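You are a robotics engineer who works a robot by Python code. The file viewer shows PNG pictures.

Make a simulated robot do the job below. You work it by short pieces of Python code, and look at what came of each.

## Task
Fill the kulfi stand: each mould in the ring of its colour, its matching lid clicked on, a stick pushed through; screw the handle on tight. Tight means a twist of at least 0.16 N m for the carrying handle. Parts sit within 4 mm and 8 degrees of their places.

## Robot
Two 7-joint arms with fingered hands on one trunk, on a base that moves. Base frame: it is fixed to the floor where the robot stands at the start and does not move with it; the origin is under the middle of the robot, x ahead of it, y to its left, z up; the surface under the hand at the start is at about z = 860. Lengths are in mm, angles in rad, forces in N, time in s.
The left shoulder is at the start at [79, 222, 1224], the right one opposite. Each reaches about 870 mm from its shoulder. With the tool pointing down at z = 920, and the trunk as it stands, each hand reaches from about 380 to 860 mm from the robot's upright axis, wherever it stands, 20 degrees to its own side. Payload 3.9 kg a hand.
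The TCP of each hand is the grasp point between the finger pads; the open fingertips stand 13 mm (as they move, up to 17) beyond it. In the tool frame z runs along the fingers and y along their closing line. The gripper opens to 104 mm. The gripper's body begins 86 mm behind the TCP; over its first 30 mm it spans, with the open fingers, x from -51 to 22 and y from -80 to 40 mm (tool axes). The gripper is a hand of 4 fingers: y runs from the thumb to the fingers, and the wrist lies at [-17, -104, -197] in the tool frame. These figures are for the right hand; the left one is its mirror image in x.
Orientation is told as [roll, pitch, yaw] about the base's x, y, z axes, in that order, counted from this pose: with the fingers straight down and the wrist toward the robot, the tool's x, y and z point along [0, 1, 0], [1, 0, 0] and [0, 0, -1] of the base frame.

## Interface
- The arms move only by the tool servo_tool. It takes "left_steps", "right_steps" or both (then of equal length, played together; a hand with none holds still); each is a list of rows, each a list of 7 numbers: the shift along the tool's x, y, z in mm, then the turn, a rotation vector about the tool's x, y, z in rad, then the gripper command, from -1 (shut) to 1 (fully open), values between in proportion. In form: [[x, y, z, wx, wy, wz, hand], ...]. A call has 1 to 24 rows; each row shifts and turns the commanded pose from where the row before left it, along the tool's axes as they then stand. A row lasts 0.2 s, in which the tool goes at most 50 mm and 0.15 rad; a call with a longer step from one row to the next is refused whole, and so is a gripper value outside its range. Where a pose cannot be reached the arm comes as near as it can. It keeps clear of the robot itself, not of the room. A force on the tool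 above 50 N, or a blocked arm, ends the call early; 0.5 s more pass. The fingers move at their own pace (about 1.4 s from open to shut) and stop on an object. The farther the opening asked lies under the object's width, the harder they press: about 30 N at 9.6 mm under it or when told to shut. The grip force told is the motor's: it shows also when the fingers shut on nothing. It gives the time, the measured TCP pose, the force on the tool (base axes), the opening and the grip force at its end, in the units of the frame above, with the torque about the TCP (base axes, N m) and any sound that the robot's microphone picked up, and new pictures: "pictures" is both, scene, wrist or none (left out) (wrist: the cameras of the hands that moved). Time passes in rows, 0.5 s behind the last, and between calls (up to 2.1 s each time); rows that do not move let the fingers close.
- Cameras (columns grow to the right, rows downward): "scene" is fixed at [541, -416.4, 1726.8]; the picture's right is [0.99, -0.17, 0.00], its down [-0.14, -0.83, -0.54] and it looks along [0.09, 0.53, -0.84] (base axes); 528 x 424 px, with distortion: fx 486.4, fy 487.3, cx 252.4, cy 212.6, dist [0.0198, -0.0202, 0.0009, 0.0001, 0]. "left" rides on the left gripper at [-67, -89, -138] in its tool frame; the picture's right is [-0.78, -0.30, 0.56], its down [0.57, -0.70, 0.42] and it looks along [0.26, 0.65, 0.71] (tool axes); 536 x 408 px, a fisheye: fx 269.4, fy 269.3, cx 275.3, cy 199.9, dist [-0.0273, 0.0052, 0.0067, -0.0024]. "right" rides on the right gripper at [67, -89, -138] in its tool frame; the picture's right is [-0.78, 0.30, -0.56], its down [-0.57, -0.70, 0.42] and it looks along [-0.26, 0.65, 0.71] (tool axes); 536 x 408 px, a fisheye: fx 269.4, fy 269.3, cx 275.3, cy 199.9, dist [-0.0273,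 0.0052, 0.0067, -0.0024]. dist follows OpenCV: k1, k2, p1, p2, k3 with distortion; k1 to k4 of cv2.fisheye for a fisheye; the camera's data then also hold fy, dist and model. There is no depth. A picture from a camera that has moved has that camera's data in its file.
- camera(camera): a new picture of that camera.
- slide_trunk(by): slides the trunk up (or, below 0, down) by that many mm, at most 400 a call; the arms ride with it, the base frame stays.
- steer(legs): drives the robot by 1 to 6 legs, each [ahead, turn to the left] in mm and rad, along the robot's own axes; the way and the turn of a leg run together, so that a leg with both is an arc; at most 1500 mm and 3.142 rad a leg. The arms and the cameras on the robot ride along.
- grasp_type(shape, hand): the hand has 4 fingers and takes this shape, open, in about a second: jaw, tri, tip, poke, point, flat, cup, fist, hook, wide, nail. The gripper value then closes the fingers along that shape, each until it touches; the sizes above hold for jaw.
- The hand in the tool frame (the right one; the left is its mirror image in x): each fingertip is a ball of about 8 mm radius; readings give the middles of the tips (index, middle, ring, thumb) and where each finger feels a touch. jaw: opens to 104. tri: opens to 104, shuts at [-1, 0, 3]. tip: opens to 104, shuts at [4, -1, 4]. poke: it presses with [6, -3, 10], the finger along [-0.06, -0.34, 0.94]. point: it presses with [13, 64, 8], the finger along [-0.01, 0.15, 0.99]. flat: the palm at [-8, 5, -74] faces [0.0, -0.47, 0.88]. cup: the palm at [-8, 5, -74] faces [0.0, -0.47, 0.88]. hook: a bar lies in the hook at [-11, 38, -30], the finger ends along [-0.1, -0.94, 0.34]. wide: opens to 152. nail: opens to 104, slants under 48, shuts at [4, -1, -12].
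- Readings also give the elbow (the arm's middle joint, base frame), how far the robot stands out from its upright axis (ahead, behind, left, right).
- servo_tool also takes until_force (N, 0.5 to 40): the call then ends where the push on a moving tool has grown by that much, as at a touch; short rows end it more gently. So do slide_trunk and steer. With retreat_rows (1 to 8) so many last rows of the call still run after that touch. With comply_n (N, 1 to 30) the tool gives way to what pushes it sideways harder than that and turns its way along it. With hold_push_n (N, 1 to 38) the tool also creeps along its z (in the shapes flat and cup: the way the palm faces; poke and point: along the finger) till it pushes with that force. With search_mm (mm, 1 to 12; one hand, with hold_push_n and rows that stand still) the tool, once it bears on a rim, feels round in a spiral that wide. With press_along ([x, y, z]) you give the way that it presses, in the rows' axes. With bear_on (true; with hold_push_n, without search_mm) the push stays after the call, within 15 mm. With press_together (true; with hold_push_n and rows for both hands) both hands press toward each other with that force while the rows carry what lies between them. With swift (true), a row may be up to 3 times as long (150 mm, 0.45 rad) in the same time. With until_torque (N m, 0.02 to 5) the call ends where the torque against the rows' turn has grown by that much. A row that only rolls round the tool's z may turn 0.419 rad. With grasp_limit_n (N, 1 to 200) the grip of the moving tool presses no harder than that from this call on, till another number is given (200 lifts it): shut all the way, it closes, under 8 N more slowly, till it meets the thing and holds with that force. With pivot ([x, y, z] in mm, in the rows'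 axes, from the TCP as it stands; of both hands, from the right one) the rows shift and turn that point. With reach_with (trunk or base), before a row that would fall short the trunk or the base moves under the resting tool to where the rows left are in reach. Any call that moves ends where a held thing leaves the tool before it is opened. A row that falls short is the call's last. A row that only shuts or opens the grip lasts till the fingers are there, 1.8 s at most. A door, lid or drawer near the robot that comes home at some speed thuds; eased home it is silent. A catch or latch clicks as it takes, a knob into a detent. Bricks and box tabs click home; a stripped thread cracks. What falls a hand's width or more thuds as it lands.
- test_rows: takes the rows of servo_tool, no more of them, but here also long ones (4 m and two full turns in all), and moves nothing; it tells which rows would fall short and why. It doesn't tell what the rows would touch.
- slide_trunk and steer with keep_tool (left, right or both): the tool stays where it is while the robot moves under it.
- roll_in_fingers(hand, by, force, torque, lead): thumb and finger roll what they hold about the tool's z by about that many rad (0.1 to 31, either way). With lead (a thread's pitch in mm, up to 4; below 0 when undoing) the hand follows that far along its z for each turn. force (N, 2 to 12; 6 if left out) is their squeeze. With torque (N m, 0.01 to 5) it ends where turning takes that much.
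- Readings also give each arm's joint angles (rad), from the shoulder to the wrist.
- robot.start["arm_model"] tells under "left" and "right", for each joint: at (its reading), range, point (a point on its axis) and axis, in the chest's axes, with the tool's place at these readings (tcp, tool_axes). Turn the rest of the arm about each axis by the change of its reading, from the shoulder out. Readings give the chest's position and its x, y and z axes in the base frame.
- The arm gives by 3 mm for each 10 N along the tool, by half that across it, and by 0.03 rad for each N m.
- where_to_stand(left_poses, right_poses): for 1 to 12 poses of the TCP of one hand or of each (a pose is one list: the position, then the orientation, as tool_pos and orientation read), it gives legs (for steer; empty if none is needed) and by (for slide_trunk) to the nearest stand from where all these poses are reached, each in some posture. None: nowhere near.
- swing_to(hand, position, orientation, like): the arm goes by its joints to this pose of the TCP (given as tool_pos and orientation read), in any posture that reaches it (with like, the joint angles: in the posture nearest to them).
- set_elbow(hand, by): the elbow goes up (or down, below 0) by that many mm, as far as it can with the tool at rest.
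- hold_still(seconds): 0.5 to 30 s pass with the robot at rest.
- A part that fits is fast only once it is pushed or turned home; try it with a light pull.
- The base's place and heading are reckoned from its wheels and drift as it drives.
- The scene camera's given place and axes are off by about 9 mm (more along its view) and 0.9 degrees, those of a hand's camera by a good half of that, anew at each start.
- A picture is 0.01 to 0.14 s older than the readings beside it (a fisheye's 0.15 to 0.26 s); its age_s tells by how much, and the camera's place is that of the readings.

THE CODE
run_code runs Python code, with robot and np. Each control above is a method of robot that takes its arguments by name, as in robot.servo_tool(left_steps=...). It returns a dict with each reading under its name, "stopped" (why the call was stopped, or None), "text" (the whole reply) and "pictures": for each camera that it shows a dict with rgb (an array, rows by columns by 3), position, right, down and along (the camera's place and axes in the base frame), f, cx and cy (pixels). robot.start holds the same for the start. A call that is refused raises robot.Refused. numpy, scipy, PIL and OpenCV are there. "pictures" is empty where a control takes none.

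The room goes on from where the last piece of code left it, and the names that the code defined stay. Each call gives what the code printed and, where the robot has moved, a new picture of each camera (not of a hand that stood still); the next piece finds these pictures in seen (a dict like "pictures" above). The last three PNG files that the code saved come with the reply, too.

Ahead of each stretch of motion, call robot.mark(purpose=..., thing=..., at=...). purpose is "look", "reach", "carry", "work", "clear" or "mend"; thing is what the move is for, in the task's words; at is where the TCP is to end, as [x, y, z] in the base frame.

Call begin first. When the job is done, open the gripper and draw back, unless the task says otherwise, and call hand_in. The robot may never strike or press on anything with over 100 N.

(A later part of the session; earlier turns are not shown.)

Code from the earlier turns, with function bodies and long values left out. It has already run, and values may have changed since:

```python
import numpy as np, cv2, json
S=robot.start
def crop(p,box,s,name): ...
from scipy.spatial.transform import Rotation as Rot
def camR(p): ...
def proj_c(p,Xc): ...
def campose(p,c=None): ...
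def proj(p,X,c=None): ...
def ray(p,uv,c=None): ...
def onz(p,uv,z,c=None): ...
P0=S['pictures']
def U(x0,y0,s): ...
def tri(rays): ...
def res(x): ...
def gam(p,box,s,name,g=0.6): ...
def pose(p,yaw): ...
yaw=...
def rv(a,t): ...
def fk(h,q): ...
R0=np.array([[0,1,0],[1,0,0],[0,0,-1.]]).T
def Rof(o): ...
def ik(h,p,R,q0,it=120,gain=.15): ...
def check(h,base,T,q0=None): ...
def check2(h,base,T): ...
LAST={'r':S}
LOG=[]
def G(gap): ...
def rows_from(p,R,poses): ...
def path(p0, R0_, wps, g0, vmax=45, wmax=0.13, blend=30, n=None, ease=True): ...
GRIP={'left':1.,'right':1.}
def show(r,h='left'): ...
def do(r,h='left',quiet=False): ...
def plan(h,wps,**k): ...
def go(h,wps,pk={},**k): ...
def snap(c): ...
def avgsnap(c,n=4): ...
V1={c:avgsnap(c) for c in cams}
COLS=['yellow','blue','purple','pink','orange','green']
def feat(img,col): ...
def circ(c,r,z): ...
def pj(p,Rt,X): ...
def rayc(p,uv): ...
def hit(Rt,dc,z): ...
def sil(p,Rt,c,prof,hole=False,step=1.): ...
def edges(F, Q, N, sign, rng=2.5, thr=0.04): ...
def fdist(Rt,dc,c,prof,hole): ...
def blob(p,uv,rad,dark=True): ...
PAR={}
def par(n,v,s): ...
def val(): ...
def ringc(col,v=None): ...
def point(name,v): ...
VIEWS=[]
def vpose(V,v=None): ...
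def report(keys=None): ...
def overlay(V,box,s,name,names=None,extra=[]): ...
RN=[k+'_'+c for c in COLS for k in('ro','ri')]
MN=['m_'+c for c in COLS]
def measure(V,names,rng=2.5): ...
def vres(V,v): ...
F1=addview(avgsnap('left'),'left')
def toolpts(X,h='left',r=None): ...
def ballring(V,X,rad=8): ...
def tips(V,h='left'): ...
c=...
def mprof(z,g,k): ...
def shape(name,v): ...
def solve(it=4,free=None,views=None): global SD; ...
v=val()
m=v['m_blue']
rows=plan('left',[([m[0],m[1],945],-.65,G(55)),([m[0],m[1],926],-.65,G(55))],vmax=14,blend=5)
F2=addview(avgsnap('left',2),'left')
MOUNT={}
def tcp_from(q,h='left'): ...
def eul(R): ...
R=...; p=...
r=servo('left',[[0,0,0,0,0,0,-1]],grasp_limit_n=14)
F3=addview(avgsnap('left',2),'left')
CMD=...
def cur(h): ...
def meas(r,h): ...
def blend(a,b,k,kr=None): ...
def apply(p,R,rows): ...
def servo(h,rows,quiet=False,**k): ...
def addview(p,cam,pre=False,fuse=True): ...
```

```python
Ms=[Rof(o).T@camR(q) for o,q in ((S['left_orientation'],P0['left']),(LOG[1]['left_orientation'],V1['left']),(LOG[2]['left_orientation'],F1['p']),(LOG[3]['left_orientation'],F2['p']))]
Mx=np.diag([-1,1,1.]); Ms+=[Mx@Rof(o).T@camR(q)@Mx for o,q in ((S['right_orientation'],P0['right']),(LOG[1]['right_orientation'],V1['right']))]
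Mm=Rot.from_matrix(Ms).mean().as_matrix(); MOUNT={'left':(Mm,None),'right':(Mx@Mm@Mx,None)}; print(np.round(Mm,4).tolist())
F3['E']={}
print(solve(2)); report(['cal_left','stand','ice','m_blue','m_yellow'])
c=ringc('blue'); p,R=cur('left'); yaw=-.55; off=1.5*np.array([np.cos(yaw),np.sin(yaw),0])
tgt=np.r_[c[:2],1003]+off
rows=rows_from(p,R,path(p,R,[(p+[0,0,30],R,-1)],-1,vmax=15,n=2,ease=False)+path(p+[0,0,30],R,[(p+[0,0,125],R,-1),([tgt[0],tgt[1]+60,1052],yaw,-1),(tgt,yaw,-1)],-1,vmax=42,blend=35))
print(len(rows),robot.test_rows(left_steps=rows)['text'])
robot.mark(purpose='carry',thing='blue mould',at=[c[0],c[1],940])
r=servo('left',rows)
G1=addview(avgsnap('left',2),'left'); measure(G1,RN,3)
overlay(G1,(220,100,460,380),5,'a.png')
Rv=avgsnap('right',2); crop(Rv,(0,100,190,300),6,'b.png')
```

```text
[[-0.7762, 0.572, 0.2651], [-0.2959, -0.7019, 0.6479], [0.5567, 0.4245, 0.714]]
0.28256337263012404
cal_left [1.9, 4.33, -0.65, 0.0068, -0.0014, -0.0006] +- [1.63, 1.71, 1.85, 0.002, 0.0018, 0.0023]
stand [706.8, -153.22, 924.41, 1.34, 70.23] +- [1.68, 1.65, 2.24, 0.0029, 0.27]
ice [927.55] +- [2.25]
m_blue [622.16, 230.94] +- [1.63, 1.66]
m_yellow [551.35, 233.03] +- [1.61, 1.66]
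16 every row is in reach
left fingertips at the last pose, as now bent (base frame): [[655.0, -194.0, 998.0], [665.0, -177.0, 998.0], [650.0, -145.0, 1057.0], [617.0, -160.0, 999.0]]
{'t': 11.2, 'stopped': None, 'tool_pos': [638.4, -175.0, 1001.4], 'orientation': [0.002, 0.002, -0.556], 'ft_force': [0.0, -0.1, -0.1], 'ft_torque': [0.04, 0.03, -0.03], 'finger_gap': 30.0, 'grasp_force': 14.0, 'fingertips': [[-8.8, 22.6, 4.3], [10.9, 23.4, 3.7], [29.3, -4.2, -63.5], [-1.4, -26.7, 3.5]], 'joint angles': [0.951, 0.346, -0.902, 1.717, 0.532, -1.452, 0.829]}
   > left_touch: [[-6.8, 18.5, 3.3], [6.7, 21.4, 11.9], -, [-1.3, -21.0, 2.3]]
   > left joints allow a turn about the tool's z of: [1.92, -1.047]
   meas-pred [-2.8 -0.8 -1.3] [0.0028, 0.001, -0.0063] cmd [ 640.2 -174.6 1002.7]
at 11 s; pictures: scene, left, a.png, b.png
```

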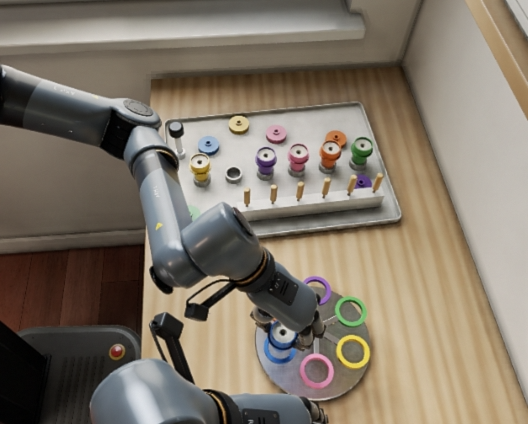

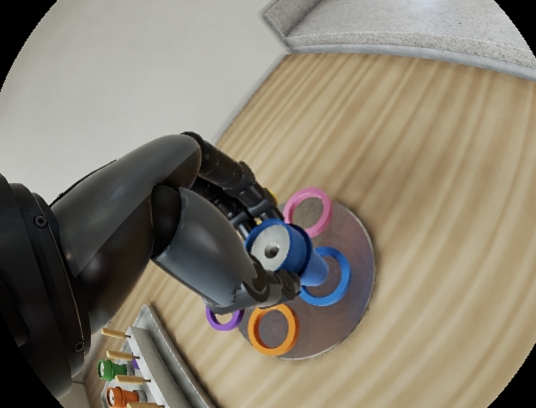

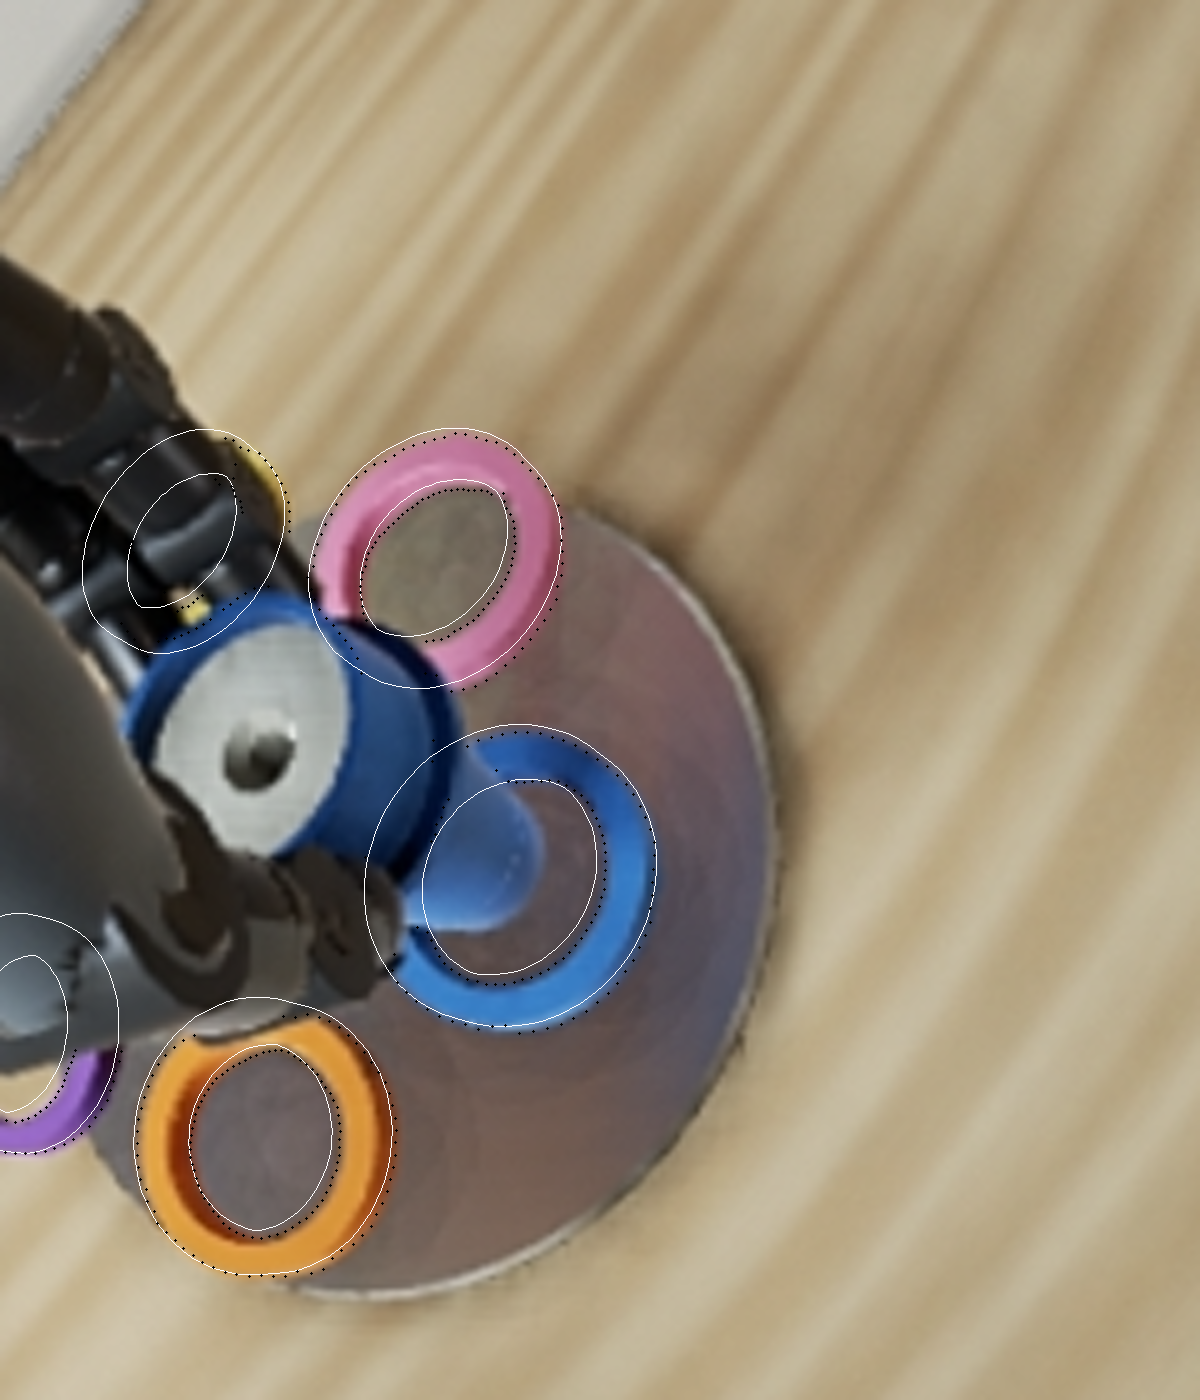

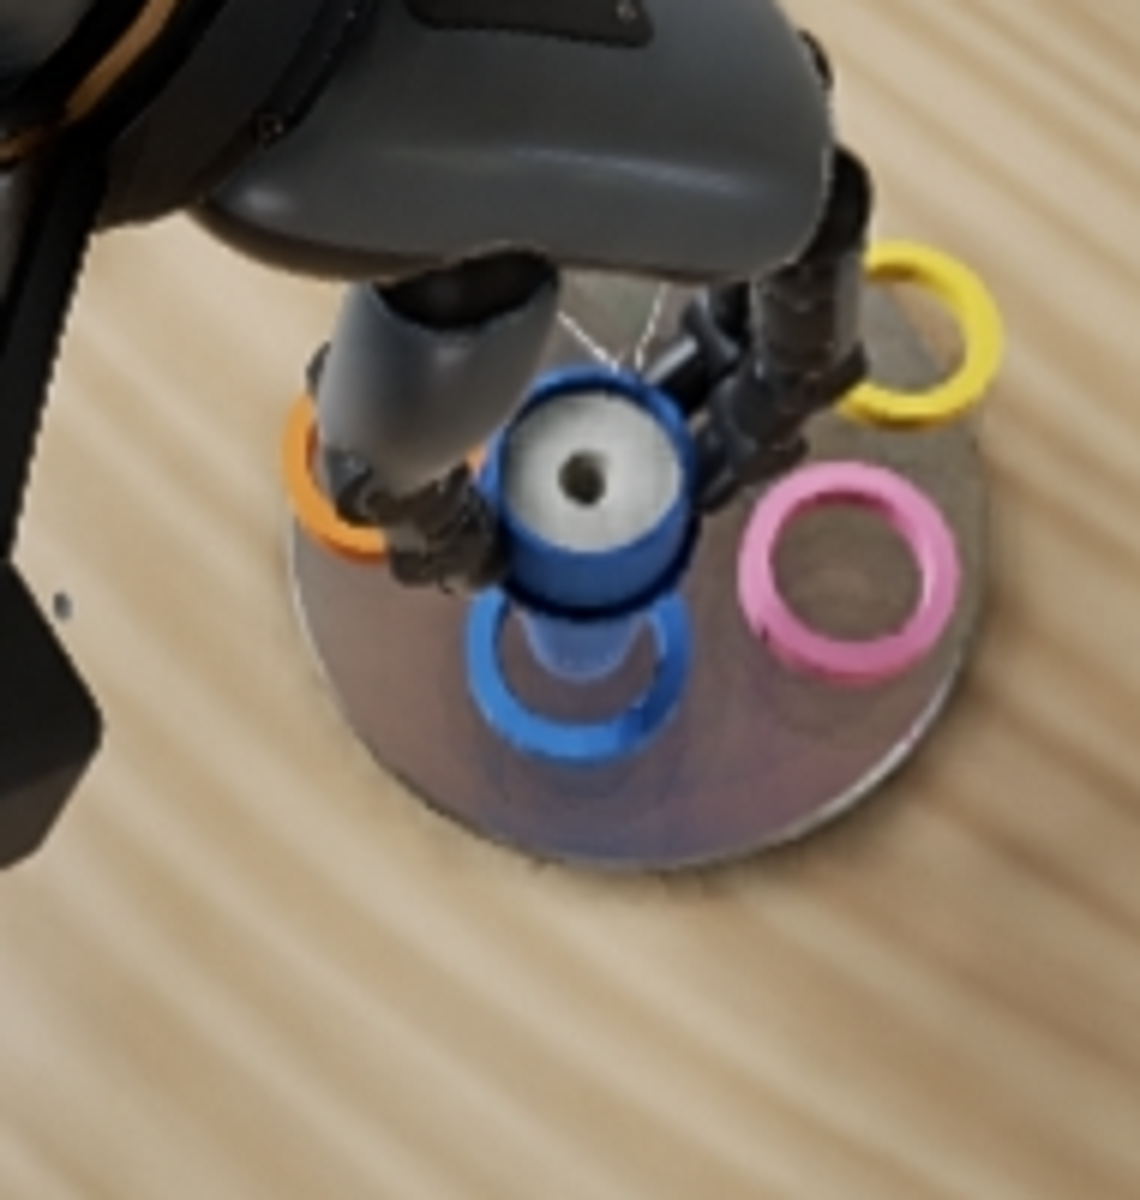

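```python
KP={h:np.diag([.8**2]*3+[.002**2]*3) for h in CMD}
CMD['left']=(np.array([638.4,-175.2,1002.2]),Rof([0.0015,0.0015,-0.555]))
def skew(a): return np.array([[0,-a[2],a[1]],[a[2],0,-a[0]],[-a[1],a[0],0]])
def track(h,r,rows,k):
    p0,_=cur(h); pred=apply(*cur(h),rows); m=blend(meas(r,h),tcp_from(snap(h),h),.5); f=np.array(r[h+'_ft_force'])
    if np.linalg.norm(f)>2: m=(m[0]-f*[.15,.15,.3],m[1])
    e=np.r_[m[0]-pred[0],Rot.from_matrix(m[1]@pred[1].T).as_rotvec()]
    F=np.eye(6); F[:3,3:]=-skew(pred[0]-p0); P=F@KP[h]@F.T+np.diag([.15**2]*3+[.0004**2]*3)
    if r['stopped'] or 'hold_push_n' in k or 'comply_n' in k or np.linalg.norm(e[:3])>7: P+=np.diag([100**2]*3+[.003**2 if np.linalg.norm(e[3:])<.015 else .1]*3)
    s=1 if np.linalg.norm(f)<2.5 else 2
    K=P@np.linalg.inv(P+s*s*np.diag([.8**2]*3+[.003**2]*3)); d=K@e; KP[h]=(np.eye(6)-K)@P
    CMD[h]=(pred[0]+d[:3],Rot.from_rotvec(d[3:]).as_matrix()@pred[1]); return e
def servo(h,rows,quiet=False,**k):
    r=robot.servo_tool(**{h+'_steps':rows},**k); GRIP[h]=rows[-1][6]; do(r,h,quiet); e=track(h,r,rows,k)
    if not quiet: print('   meas-pred',e[:3],np.round(e[3:],4).tolist(),'cmd',CMD[h][0],np.round(eul(CMD[h][1]),4).tolist())
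    return r
def vtool(V,v):
    c=v['v%d'%V['i']]; h=V['cam']; Rc=V['R']@Rot.from_rotvec(c[3:]).as_matrix(); t=V['t']+V['R']@c[:3]; R=Rc@MOUNT[h][0].T
    return t-R@np.array([-67 if h=='left' else 67,-89,-138.]),R
HELD={}
_shape0=shape
def shape(name,v):
    k,col=name.split('_')
    if k in HELD:
        kind,V,pn=HELD[k]; p,R=vtool(V,v); c=p+R@v[pn]
        if kind=='mi': g=v['mould']; return (c,*mprof(c[2]-g[2],g,'mi'))
        if kind=='mo': g=v['mould']; return (c,*mprof(c[2]-g[2],g,'mo'))
        if kind=='l': g=v['lidshape']; return c,[(g[0],c[2]),(g[0],c[2]-g[2])],False
    return _shape0(name,v)
for n in ('ro_yellow','ri_yellow','ro_green','ri_green','ri_purple'): G1['E'].pop(n,None)
par('hb',[0.5,-.8,-2.5],[1,.8,2]); HELD['hb']=('mi',G1,'hb')
G1r=addview(Rv,'right'); G1s=addview(avgsnap('scene',2),'scene'); G1s['pre']=True
for k in range(2):
    measure(G1,['hb_blue','ro_pink','ri_pink','ro_orange','ri_orange','ro_blue','ri_blue'],3); measure(G1r,['hb_blue','ro_pink','ri_pink','ro_yellow'],3); measure(G1s,['hb_blue','ro_pink','ri_pink','ro_yellow','ri_yellow'],3)
    print(solve(2))
report(['cal_left','cal_right','cal_scene','stand','ring','ice','lidshape','hb','mould']+MN); print(ringc('blue'),vtool(G1,val())[0],shape('hb_blue',val())[0])
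overlay(G1,(220,170,380,370),6,'a.png'); overlay(G1r,(40,130,180,250),8,'b.png')
```

```text
0.298472216419372
0.29618311887117155
cal_left [2.44, 4.67, -1.35, 0.0067, -0.0023, -0.0004] +- [1.03, 0.93, 1.19, 0.0014, 0.0014, 0.0016]
cal_right [4.56, -3.75, 2.47, -0.0051, 0.0087, -0.0063] +- [1.37, 1.17, 1.32, 0.0017, 0.0018, 0.0019]
cal_scene [-1.49, -8.95, 2.35, -0.0024, 0.012, -0.0036] +- [1.75, 1.75, 2.14, 0.0015, 0.0016, 0.0019]
stand [705.44, -152.2, 924.51, 1.34, 70.1] +- [0.94, 0.97, 1.51, 0.0019, 0.15]
ring [27.54, 19.0, 7.02] +- [0.12, 0.12, 0.18]
ice [927.36] +- [1.54]
lidshape [23.86, 874.67, 11.27] +- [0.14, 1.63, 0.32]
hb [0.28, -0.52, -2.04] +- [0.84, 0.71, 1.43]
mould [20.5, 17.58, 2.45, 23.01, 17.09] +- [0.17, 0.11, 0.26, 0.17, 0.41]
m_yellow [550.26, 233.2] +- [0.93, 0.97]
m_blue [620.96, 231.13] +- [0.95, 0.98]
m_purple [690.83, 228.97] +- [0.98, 1.01]
m_pink [760.68, 226.42] +- [1.03, 1.04]
m_orange [830.8, 224.5] +- [1.11, 1.1]
m_green [900.88, 222.48] +- [1.2, 1.16]
[ 638.4 -172.6  924.5] [ 639.  -175.2 1002.8] [ 638.7 -174.7 1004.9]
at 11 s; pictures: a.png, b.png
```

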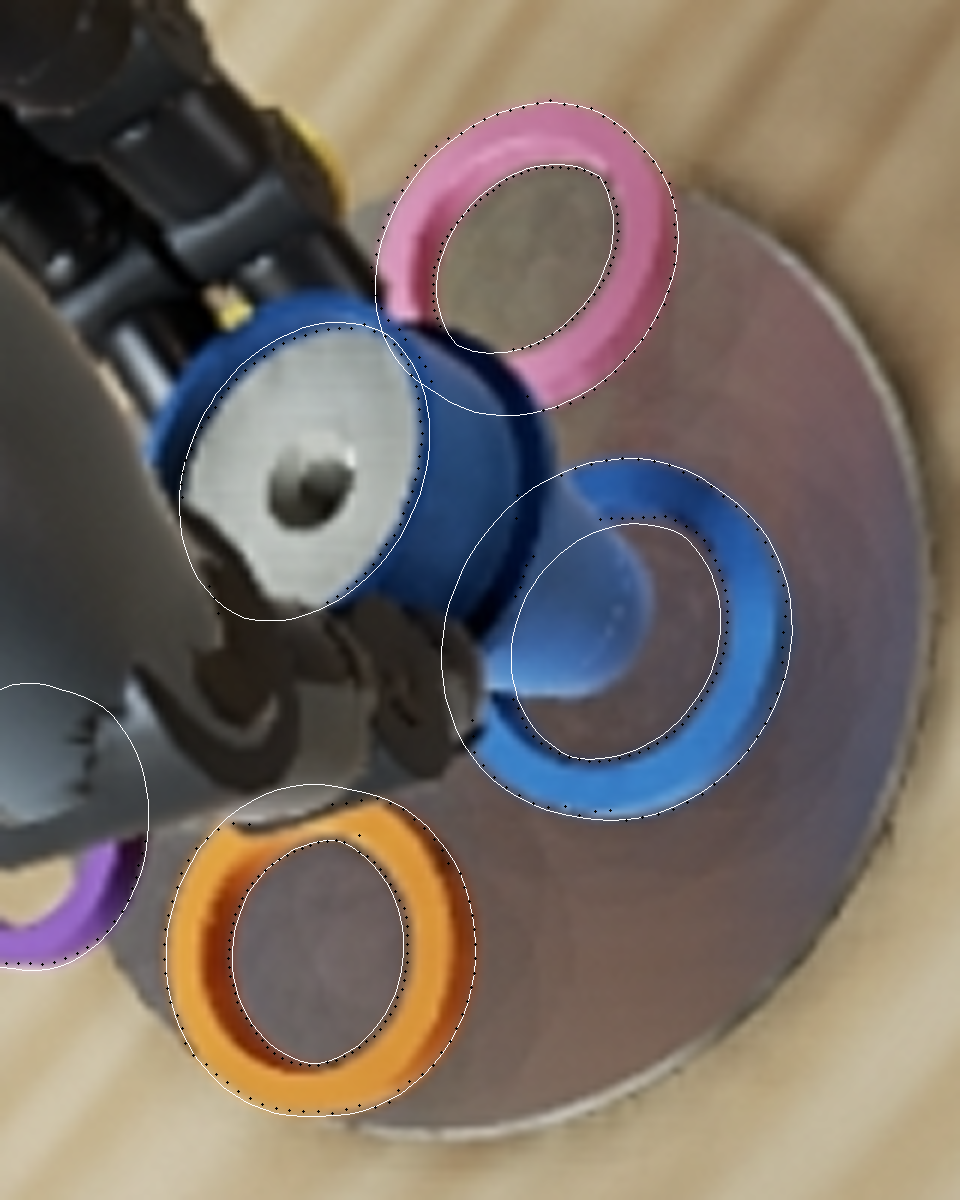

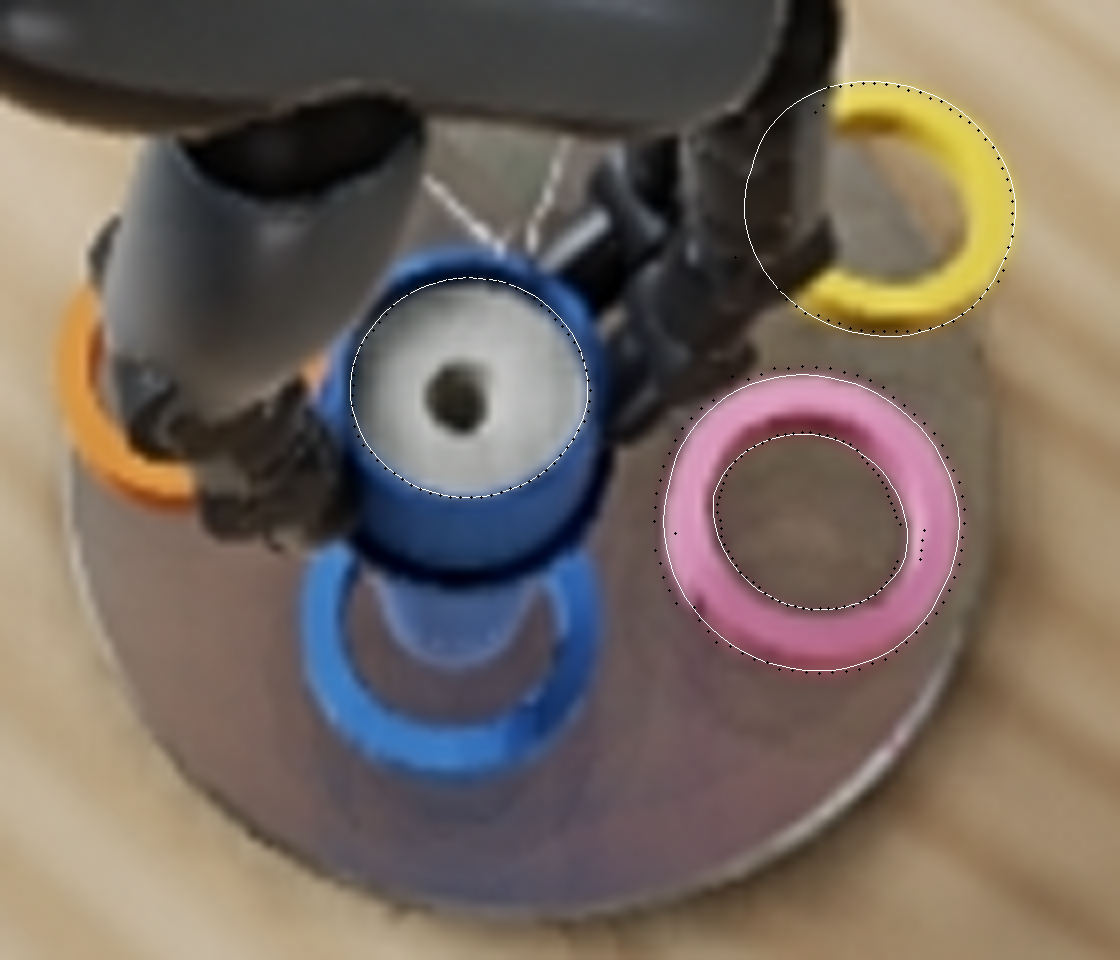

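```python
def line(h,d,n,g=None,R2=None):
    p,R=cur(h); g=GRIP[h] if g is None else g; d=np.array(d,float)
    w=Rot.from_matrix((R if R2 is None else R2)@R.T).as_rotvec()
    return rows_from(p,R,[(p+d*(i+1)/n,Rot.from_rotvec(w*(i+1)/n).as_matrix()@R,g) for i in range(n)])
p,R=cur('left'); d=np.array([-.3,2.1,0])
robot.mark(purpose='carry',thing='blue mould',at=[638.4,-173,940])
rows=plan('left',[(p+d+[0,0,-18],R,-1),(np.r_[(p+d)[:2],953],R,-1)],vmax=22,blend=5)
r=servo('left',rows)
r=servo('left',line('left',[0,0,-18],6),until_force=3)
```

```text
{'t': 12.4, 'stopped': None, 'tool_pos': [639.0, -173.3, 953.3], 'orientation': [0.001, 0.002, -0.557], 'ft_force': [-0.2, 0.7, -0.3], 'ft_torque': [0.03, 0.02, 0.0], 'finger_gap': 29.6, 'grasp_force': 13.6, 'fingertips': [[-9.1, 21.6, 3.9], [10.9, 23.4, 3.7], [29.3, -4.2, -63.5], [0.7, -26.7, 2.9]], 'joint angles': [0.883, 0.344, -0.955, 1.677, 0.469, -1.36, 0.833]}
   > left_touch: [[-7.4, 18.3, 4.6], [7.1, 20.9, 12.3], -, [0.3, -20.0, 3.4]]
   > left joints allow a turn about the tool's z of: [1.92, -1.396]
   meas-pred [ 0.6 -0.8  0.7] [-0.0003, 0.0006, -0.0015] cmd [ 638.4 -173.5  953.4] [0.0013, 0.0015, -0.5555]
{'t': 14.3, 'stopped': "stopped in row 6 (left hand): the force on the tool changed by as much as was asked; the commanded pose now lies on the row's line, as far along as the tool got", 'tool_pos': [640.1, -173.0, 940.8], 'orientation': [0.001, 0.002, -0.557], 'ft_force': [0.7, -0.3, -0.4], 'ft_torque': [0.0, 0.01, 0.0], 'finger_gap': 29.6, 'grasp_force': 14.0, 'fingertips': [[-9.1, 21.6, 3.9], [10.9, 23.4, 3.7], [29.3, -4.2, -63.5], [0.7, -26.7, 2.9]], 'joint angles': [0.864, 0.34, -0.969, 1.663, 0.45, -1.333, 0.834]}
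   > left_touch: [[-6.9, 17.3, 4.5], [6.7, 21.0, 12.3], -, [0.4, -19.7, 3.1]]
   > left joints allow a turn about the tool's z of: [1.92, -1.396]
   > stopped in row 6 (left hand): the force on the tool changed by as much as was asked; the commanded pose now lies on the row's line, as far along as the tool got
   meas-pred [ 2.  -0.3  6. ] [-0.0004, 0.0007, -0.0014] cmd [ 640.3 -173.8  941.4] [0.0009, 0.0017, -0.5563]
at 14 s; pictures: scene, left
```

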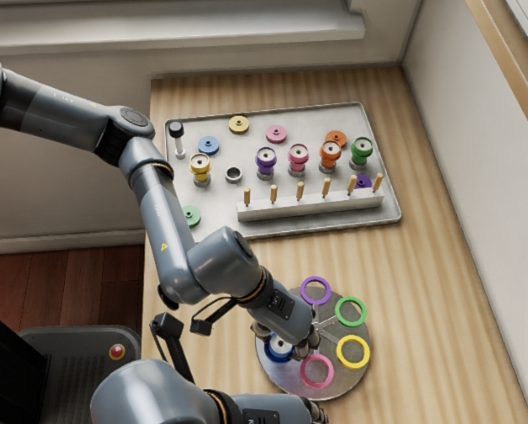

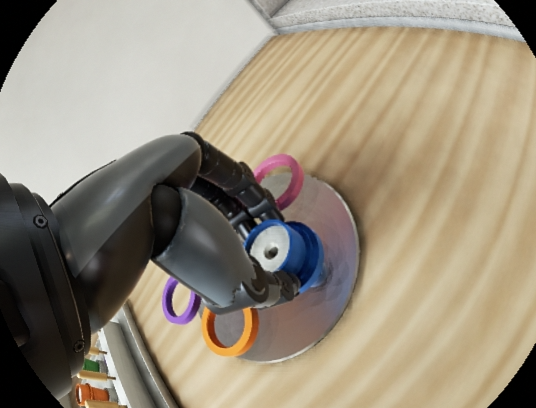

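```python
def track(h,r,rows,k):
    p0,_=cur(h); pred=apply(*cur(h),rows); m=blend(meas(r,h),tcp_from(snap(h),h),.5); f=np.array(r[h+'_ft_force'])
    if np.linalg.norm(f)>2: m=(m[0]-f*[.15,.15,.3],m[1])
    e=np.r_[m[0]-pred[0],Rot.from_matrix(m[1]@pred[1].T).as_rotvec()]
    F=np.eye(6); F[:3,3:]=-skew(pred[0]-p0); P=F@KP[h]@F.T+np.diag([.15**2]*3+[.0004**2]*3)
    if 'comply_n' in k or 'search_mm' in k or np.linalg.norm(e[:2])>4: P+=np.diag([100**2]*3+[.002**2 if np.linalg.norm(e[3:])<.015 else .1]*3)
    elif r['stopped'] or 'hold_push_n' in k or abs(e[2])>4: P+=np.diag([.5**2,.5**2,100**2]+[0 if np.linalg.norm(e[3:])<.015 else .1]*3)
    s=1 if np.linalg.norm(f)<2.5 else 2
    K=P@np.linalg.inv(P+s*s*np.diag([.8**2]*3+[.003**2]*3)); d=K@e; KP[h]=(np.eye(6)-K)@P
    CMD[h]=(pred[0]+d[:3],Rot.from_rotvec(d[3:]).as_matrix()@pred[1]); return e
CMD['left']=(np.array([639.2,-173.5,941.2]),CMD['left'][1])
def yt(yaw): return np.array([np.cos(yaw),np.sin(yaw),0])
def xt(yaw): return np.array([-np.sin(yaw),np.cos(yaw),0])
def ok(rows,h='left'):
    t=robot.test_rows(**{h+'_steps':rows})['text']
    if 'every row is in reach' not in t: print(t); return False
    return True
def transfer_rows(h,tgt,yaw,g,zup,g0=None,up=22,down=30,vmax=46,via=[],slow=14):
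    p,R=cur(h); g0=GRIP[h] if g0 is None else g0; tgt=np.array(tgt,float); R2=Rof([0,0,yaw]) if np.isscalar(yaw) else yaw
    a=p+[0,0,up]; b=tgt+[0,0,down]; u=np.r_[(tgt-p)[:2],0]; u/=np.linalg.norm(u)+1e-9
    w=[(np.r_[p[:2],max(zup,a[2])]+u*8,R,g0)]+via+[(np.r_[tgt[:2],max(zup,b[2])]-u*8,R2,g),(b,R2,g)]
    ps=[(p+[0,0,up*.35],R,g0),(a,R,g0)] if up else []
    ps+=path(a,R,w,g0,vmax=vmax,blend=28)
    if down:
        n=int(np.ceil(down/slow)); fr=np.cumsum(np.linspace(1.3,.7,n)); fr/=fr[-1]; ps+=[(b-[0,0,down*f],R2,g) for f in fr]
    return rows_from(p,R,ps)
def run(h,rows,**k):
    for i in range(0,len(rows),24): r=servo(h,rows[i:i+24],quiet=i+24<len(rows),**k)
    return r
def to_mould(col,yaw,thing,via=[]):
    m=val()['m_'+col]; tgt=np.r_[m,928.3]+.6*yt(yaw)
    p,R=cur('left'); robot.mark(purpose='clear',thing=thing,at=list(p))
    servo('left',[[0,0,0,0,0,0,G(52)]],quiet=True)
    rows=transfer_rows('left',tgt,yaw,G(55),1000,via=via); print(len(rows))
    if not ok(rows[:24]): return
    robot.mark(purpose='reach',thing=col+' mould',at=list(tgt))
    return run('left',rows)
m=val()['m_yellow']
for yaw in (-.7,-.9):
  for z in (928,1040): print(yaw,z,robot.test_rows(left_steps=rows_from(*cur('left'),[(np.r_[m,z],Rof([0,0,yaw]),0)]))['text'][:200])
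for col in COLS:
  for yaw in (-.55,-.3):
    print(col,yaw,[robot.test_rows(left_steps=rows_from(*cur('left'),[(np.r_[ringc(col)[:2],z],Rof([0,0,yaw]),0)]))['text'][:22] for z in (940,1070)])
r=to_mould('yellow',-.85,'blue mould')
```

```text
-0.7 928 every row is in reach
left fingertips at the last pose, as now bent (base frame): [[560.0, 213.0, 923.0], [574.0, 228.0, 923.0], [565.0, 260.0, 991.0], [529.0, 251.0, 924.0]]
-0.7 1040 every row is in reach
left fingertips at the last pose, as now bent (base frame): [[560.0, 213.0, 1035.0], [574.0, 228.0, 1035.0], [565.0, 260.0, 1103.0], [529.0, 251.0, 1036.0]]
-0.9 928 every row is in reach
left fingertips at the last pose, as now bent (base frame): [[556.0, 211.0, 923.0], [572.0, 223.0, 923.0], [570.0, 256.0, 991.0], [533.0, 254.0, 924.0]]
-0.9 1040 every row is in reach
left fingertips at the last pose, as now bent (base frame): [[556.0, 211.0, 1035.0], [572.0, 223.0, 1035.0], [570.0, 256.0, 1103.0], [533.0, 254.0, 1036.0]]
yellow -0.55 ['every row is in reach\n', 'every row is in reach\n']
yellow -0.3 ['every row is in reach\n', 'every row is in reach\n']
blue -0.55 ['every row is in reach\n', 'every row is in reach\n']
blue -0.3 ['every row is in reach\n', 'every row is in reach\n']
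purple -0.55 ['every row is in reach\n', 'every row is in reach\n']
purple -0.3 ['every row is in reach\n', 'every row is in reach\n']
pink -0.55 ['every row is in reach\n', 'every row is in reach\n']
pink -0.3 ['every row is in reach\n', 'every row is in reach\n']
orange -0.55 ['every row is in reach\n', 'every row is in reach\n']
orange -0.3 ['every row is in reach\n', 'every row is in reach\n']
green -0.55 ['every row is in reach\n', 'every row is in reach\n']
green -0.3 ['every row is in reach\n', 'every row is in reach\n']
18
{'t': 19.8, 'stopped': None, 'tool_pos': [549.2, 231.5, 929.3], 'orientation': [0.002, -0.004, -0.844], 'ft_force': [-0.5, 0.0, 0.3], 'ft_torque': [-0.03, 0.02, 0.01], 'finger_gap': 54.4, 'grasp_force': 0.0, 'fingertips': [[-9.9, 34.6, 4.6], [11.1, 35.3, 3.2], [30.8, -6.6, -54.3], [0.8, -35.8, 3.9]], 'joint angles': [-0.288, 1.063, 0.103, 2.316, 1.203, -1.108, -0.199]}
   > left joints allow a turn about the tool's z of: [3.316, -1.745]
   meas-pred [-1.1 -0.4  1. ] [-0.001, -0.0042, 0.0055] cmd [549.8 232.5 928.7] [0.0011, -0.0002, -0.8481]
at 20 s; pictures: scene, left
```

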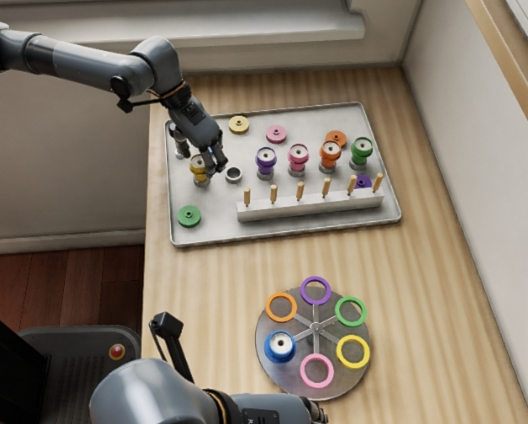

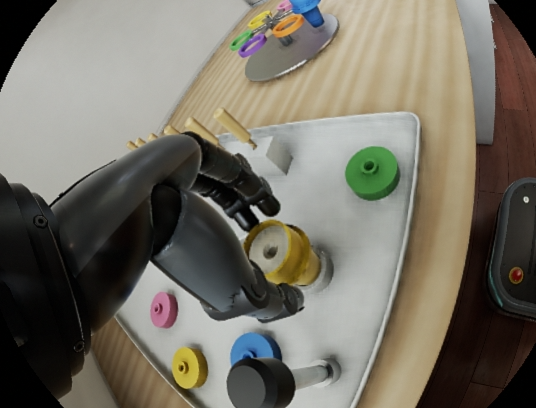

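```python
H1=addview(avgsnap('left',2),'left'); measure(H1,['mi_yellow','l_green','l_pink','l_yellow'],3)
crop(H1['p'],(200,320,370,408),7,'a.png')
def carry_mould(col,yaw=-.5,via=[]):
    r=servo('left',[[0,0,0,0,0,0,-1]],grasp_limit_n=14,quiet=True); print(r['left_finger_gap'],r.get('left_touch'),r['left_ft_force'])
    if not 25<r['left_finger_gap']<40: return
    c=ringc(col); tgt=np.r_[c[:2],956]+.6*yt(yaw)
    rows=transfer_rows('left',tgt,yaw,-1,1055,up=26,down=48,slow=17,via=via); print(len(rows))
    if not ok(rows[:24]): return
    robot.mark(purpose='carry',thing=col+' mould',at=[tgt[0],tgt[1],941])
    r=run('left',rows)
    if r['stopped'] or np.linalg.norm(r['left_ft_force'])>3: return
    V=addview(avgsnap('left',2),'left'); pn='h'+col; par(pn,[.3,-.6,-2],[1,.8,1]); HELD[pn]=('mi',V,pn)
    measure(V,[pn+'_'+col],3)
    return V
V=carry_mould('yellow')
measure(V,RN,2.5); overlay(V,(150,130,400,400),5,'b.png')
```

```text
33.0 [[-7.1, 17.0, 4.6], [7.5, 19.2, 11.8], None, [-1.9, -20.2, 2.9]] [-0.5, -0.7, 0.0]
20
{'t': 25.6, 'stopped': None, 'tool_pos': [756.5, -202.2, 954.6], 'orientation': [-0.002, 0.005, -0.497], 'ft_force': [0.5, 0.1, -0.9], 'ft_torque': [-0.01, 0.04, 0.01], 'finger_gap': 31.4, 'grasp_force': 14.3, 'fingertips': [[-8.9, 23.3, 4.1], [10.8, 23.4, 3.5], [30.0, -3.5, -64.7], [-0.5, -25.7, 3.5]], 'joint angles': [1.189, 0.197, -1.016, 1.054, 0.688, -1.089, 0.726]}
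   > left_touch: [[-7.8, 18.2, 4.6], [6.5, 20.3, 9.8], -, [0.2, -20.5, 3.0]]
   > left joints allow a turn about the tool's z of: [0.873, -0.873]
   meas-pred [-0.6 -1.8 -0.3] [0.001, 0.0045, 0.0015] cmd [ 756.9 -200.9  955.8] [-0.0002, 0.0009, -0.5004]
at 26 s; pictures: scene, left, a.png, b.png
```

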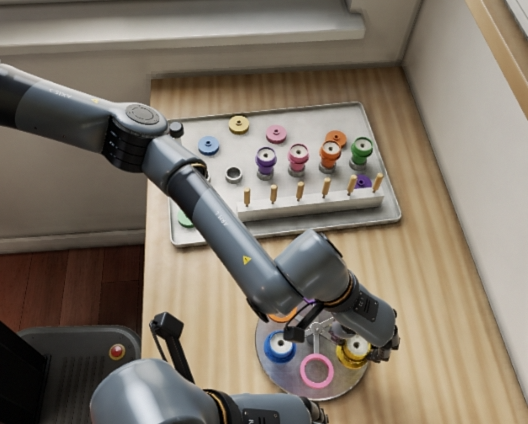

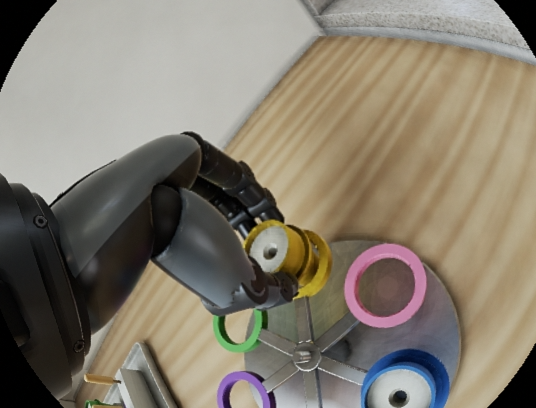

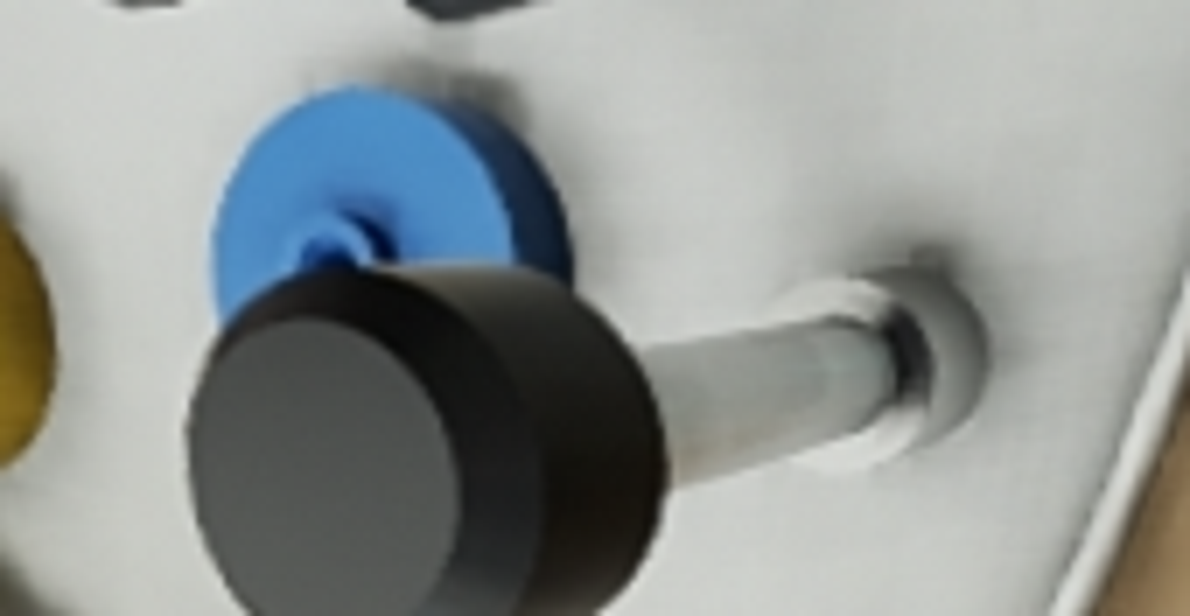

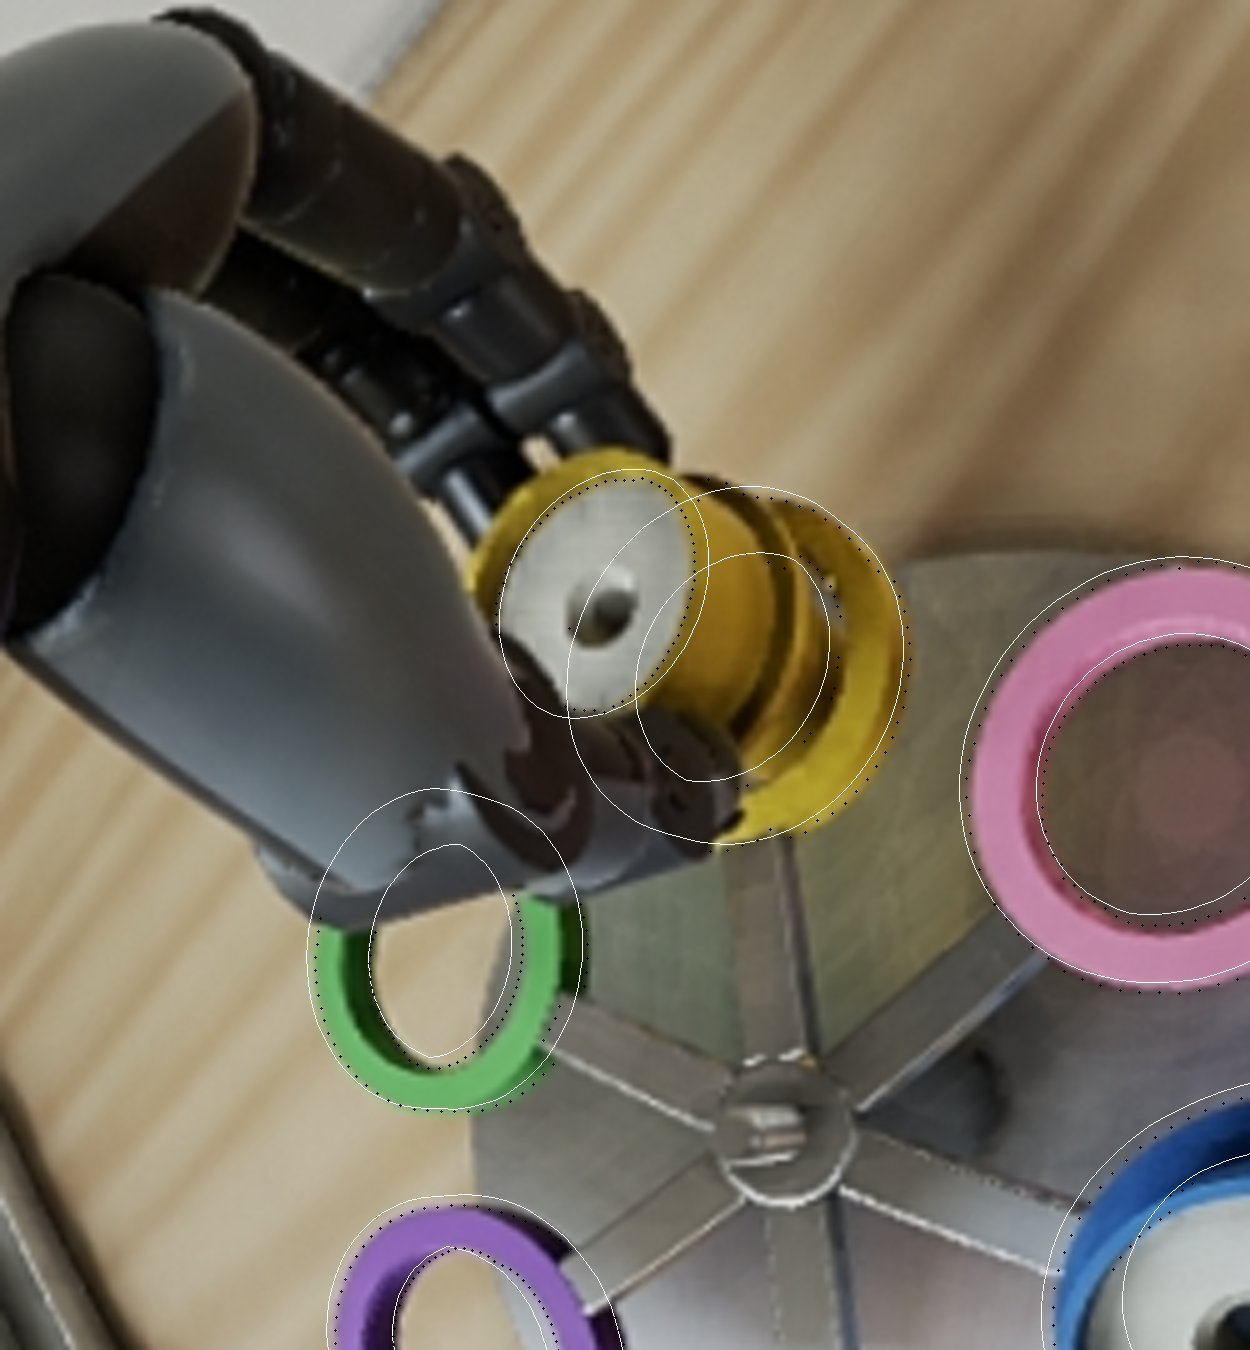

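```python
for n in ('ri_yellow','ri_blue','ro_blue'): V['E'].pop(n,None)
def finish_mould(V,col,full=False):
    if full: print(solve(2))
    else: print(solve(3,free=['v%d'%V['i'],'h'+col],views=[V]))
    v=val(); c=shape('h'+col+'_'+col,v)[0]; d=ringc(col)-c; d[2]=0; print('held',v['h'+col],'offset',d,'true tcp',vtool(V,v)[0])
    if np.linalg.norm(d)>4: return
    p,R=cur('left'); ps=[(p+d*min(1,(i+1)/2)+[0,0,-3.3*(i+1)],R,-1) for i in range(6)]
    robot.mark(purpose='carry',thing=col+' mould',at=[p[0]+d[0],p[1]+d[1],941])
    return servo('left',rows_from(p,R,ps),until_force=3)
r=finish_mould(V,'yellow',True)
report(['cal_left','stand','ring','ice','lidshape','mould']+MN)
```

```text
0.3025131870795601
held [ 0.9 -0.4 -2.1] offset [-1.7  0.4  0. ] true tcp [ 757.3 -201.9  956.5]
{'t': 27.3, 'stopped': "stopped in row 6 (left hand): the force on the tool changed by as much as was asked; the commanded pose now lies on the row's line, as far along as the tool got", 'tool_pos': [756.5, -201.7, 940.7], 'orientation': [0.0, 0.003, -0.497], 'ft_force': [0.1, -2.3, -0.6], 'ft_torque': [0.0, -0.07, -0.01], 'finger_gap': 31.4, 'grasp_force': 14.2, 'fingertips': [[-8.9, 23.3, 4.1], [10.8, 23.4, 3.5], [30.0, -3.5, -64.7], [-0.5, -25.7, 3.5]], 'joint angles': [1.168, 0.192, -1.023, 1.049, 0.67, -1.066, 0.73]}
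   > left_touch: [[-7.7, 18.2, 3.6], [6.9, 19.5, 11.4], -, [-1.2, -19.9, 3.6]]
   > left joints allow a turn about the tool's z of: [0.873, -0.873]
   > stopped in row 6 (left hand): the force on the tool changed by as much as was asked; the commanded pose now lies on the row's line, as far along as the tool got
   meas-pred [ 0.3 -1.2  5.3] [-0.0, 0.002, 0.0025] cmd [ 755.4 -201.   941.3] [-0.0004, 0.0011, -0.5002]
cal_left [2.87, 4.39, -1.23, 0.0078, -0.0016, 0.0007] +- [0.69, 0.66, 1.04, 0.0012, 0.0012, 0.0012]
stand [704.71, -152.59, 924.45, 1.34, 70.01] +- [0.75, 0.71, 1.1, 0.0014, 0.11]
ring [27.48, 19.1, 7.06] +- [0.1, 0.1, 0.15]
ice [927.27] +- [1.15]
lidshape [23.82, 874.36, 11.76] +- [0.12, 1.21, 0.25]
mould [20.38, 17.54, 2.83, 22.99, 17.26] +- [0.17, 0.1, 0.24, 0.17, 0.4]
m_yellow [550.5, 232.75] +- [0.76, 0.7]
m_blue [621.02, 230.54] +- [0.76, 0.69]
m_purple [690.88, 228.22] +- [0.78, 0.71]
m_pink [760.65, 225.51] +- [0.81, 0.73]
m_orange [830.7, 223.45] +- [0.85, 0.76]
m_green [900.71, 221.29] +- [0.91, 0.8]
at 27 s; pictures: scene, left
```

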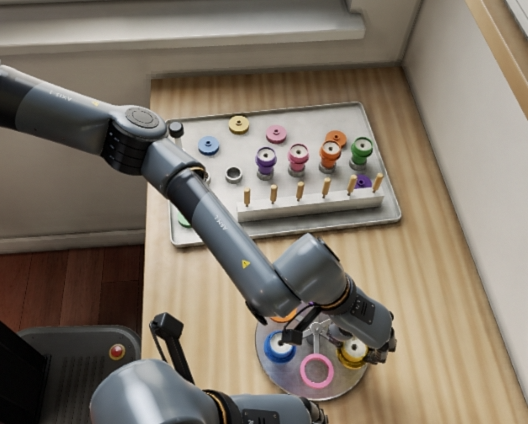

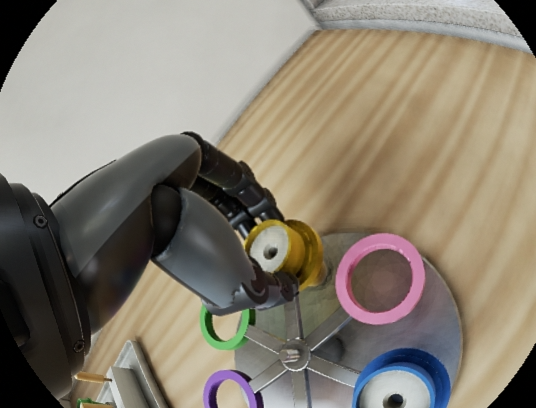

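```python
def check_grasp(col,names):
    V=addview(avgsnap('left',2),'left'); measure(V,['mi_'+col]+names,3); solve(2,free=['v%d'%V['i']],views=[V])
    v=val(); p,R=vtool(V,v); d=R.T@(np.r_[v['m_'+col],930]-p); print('mould in tool',d); return V,d
r=to_mould('purple',-.6,'yellow mould')
Vg,d=check_grasp('purple',['l_green','l_blue','l_yellow'])
overlay(Vg,(180,100,500,408),3,'a.png')
if np.linalg.norm(d[:2])<3:
    V=carry_mould('purple')
    measure(V,['ro_orange','ri_orange','ro_pink','ri_pink','ro_purple'],2.5); overlay(V,(200,130,480,400),4,'b.png')
```

```text
18
{'t': 32.9, 'stopped': None, 'tool_pos': [690.0, 229.5, 928.1], 'orientation': [0.0, -0.001, -0.597], 'ft_force': [0.1, -0.4, -0.4], 'ft_torque': [-0.02, 0.0, 0.01], 'finger_gap': 53.9, 'grasp_force': 0.1, 'fingertips': [[-9.6, 34.8, 4.0], [11.4, 34.9, 3.8], [30.4, -7.1, -54.6], [0.2, -36.1, 2.5]], 'joint angles': [0.305, 1.223, -0.429, 1.915, 1.152, -0.927, 0.129]}
   > left joints allow a turn about the tool's z of: [3.142, -2.618]
   meas-pred [-1.7  0.7  0.6] [-0.0003, -0.0009, 0.0023] cmd [690.7 228.  928.6] [0.0002, 0.0001, -0.5991]
mould in tool [ 1.   0.8 -0.7]
30.3 [[-6.0, 17.0, 4.0], [7.1, 21.7, 12.2], None, [1.7, -20.6, 3.0]] [1.0, -1.3, -0.2]
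17
{'t': 38.6, 'stopped': None, 'tool_pos': [723.0, -83.6, 954.8], 'orientation': [-0.001, -0.002, -0.501], 'ft_force': [0.2, -0.5, -0.3], 'ft_torque': [-0.04, -0.04, 0.01], 'finger_gap': 28.8, 'grasp_force': 14.2, 'fingertips': [[-9.5, 21.7, 3.6], [10.4, 22.5, 4.8], [30.4, -5.1, -64.5], [0.4, -26.4, 3.1]], 'joint angles': [0.944, 0.592, -0.953, 1.618, 0.674, -1.185, 0.759]}
   > left_touch: [[-6.3, 17.1, 4.3], [6.9, 19.9, 11.9], -, [1.2, -20.9, 2.5]]
   > left joints allow a turn about the tool's z of: [1.571, -1.92]
   meas-pred [ 1.1  1.7 -0.5] [-0.0019, -0.001, -0.0007] cmd [721.5 -84.4 955.9] [-0.0001, -0.0002, -0.4999]
at 39 s; pictures: scene, left, a.png, b.png
```

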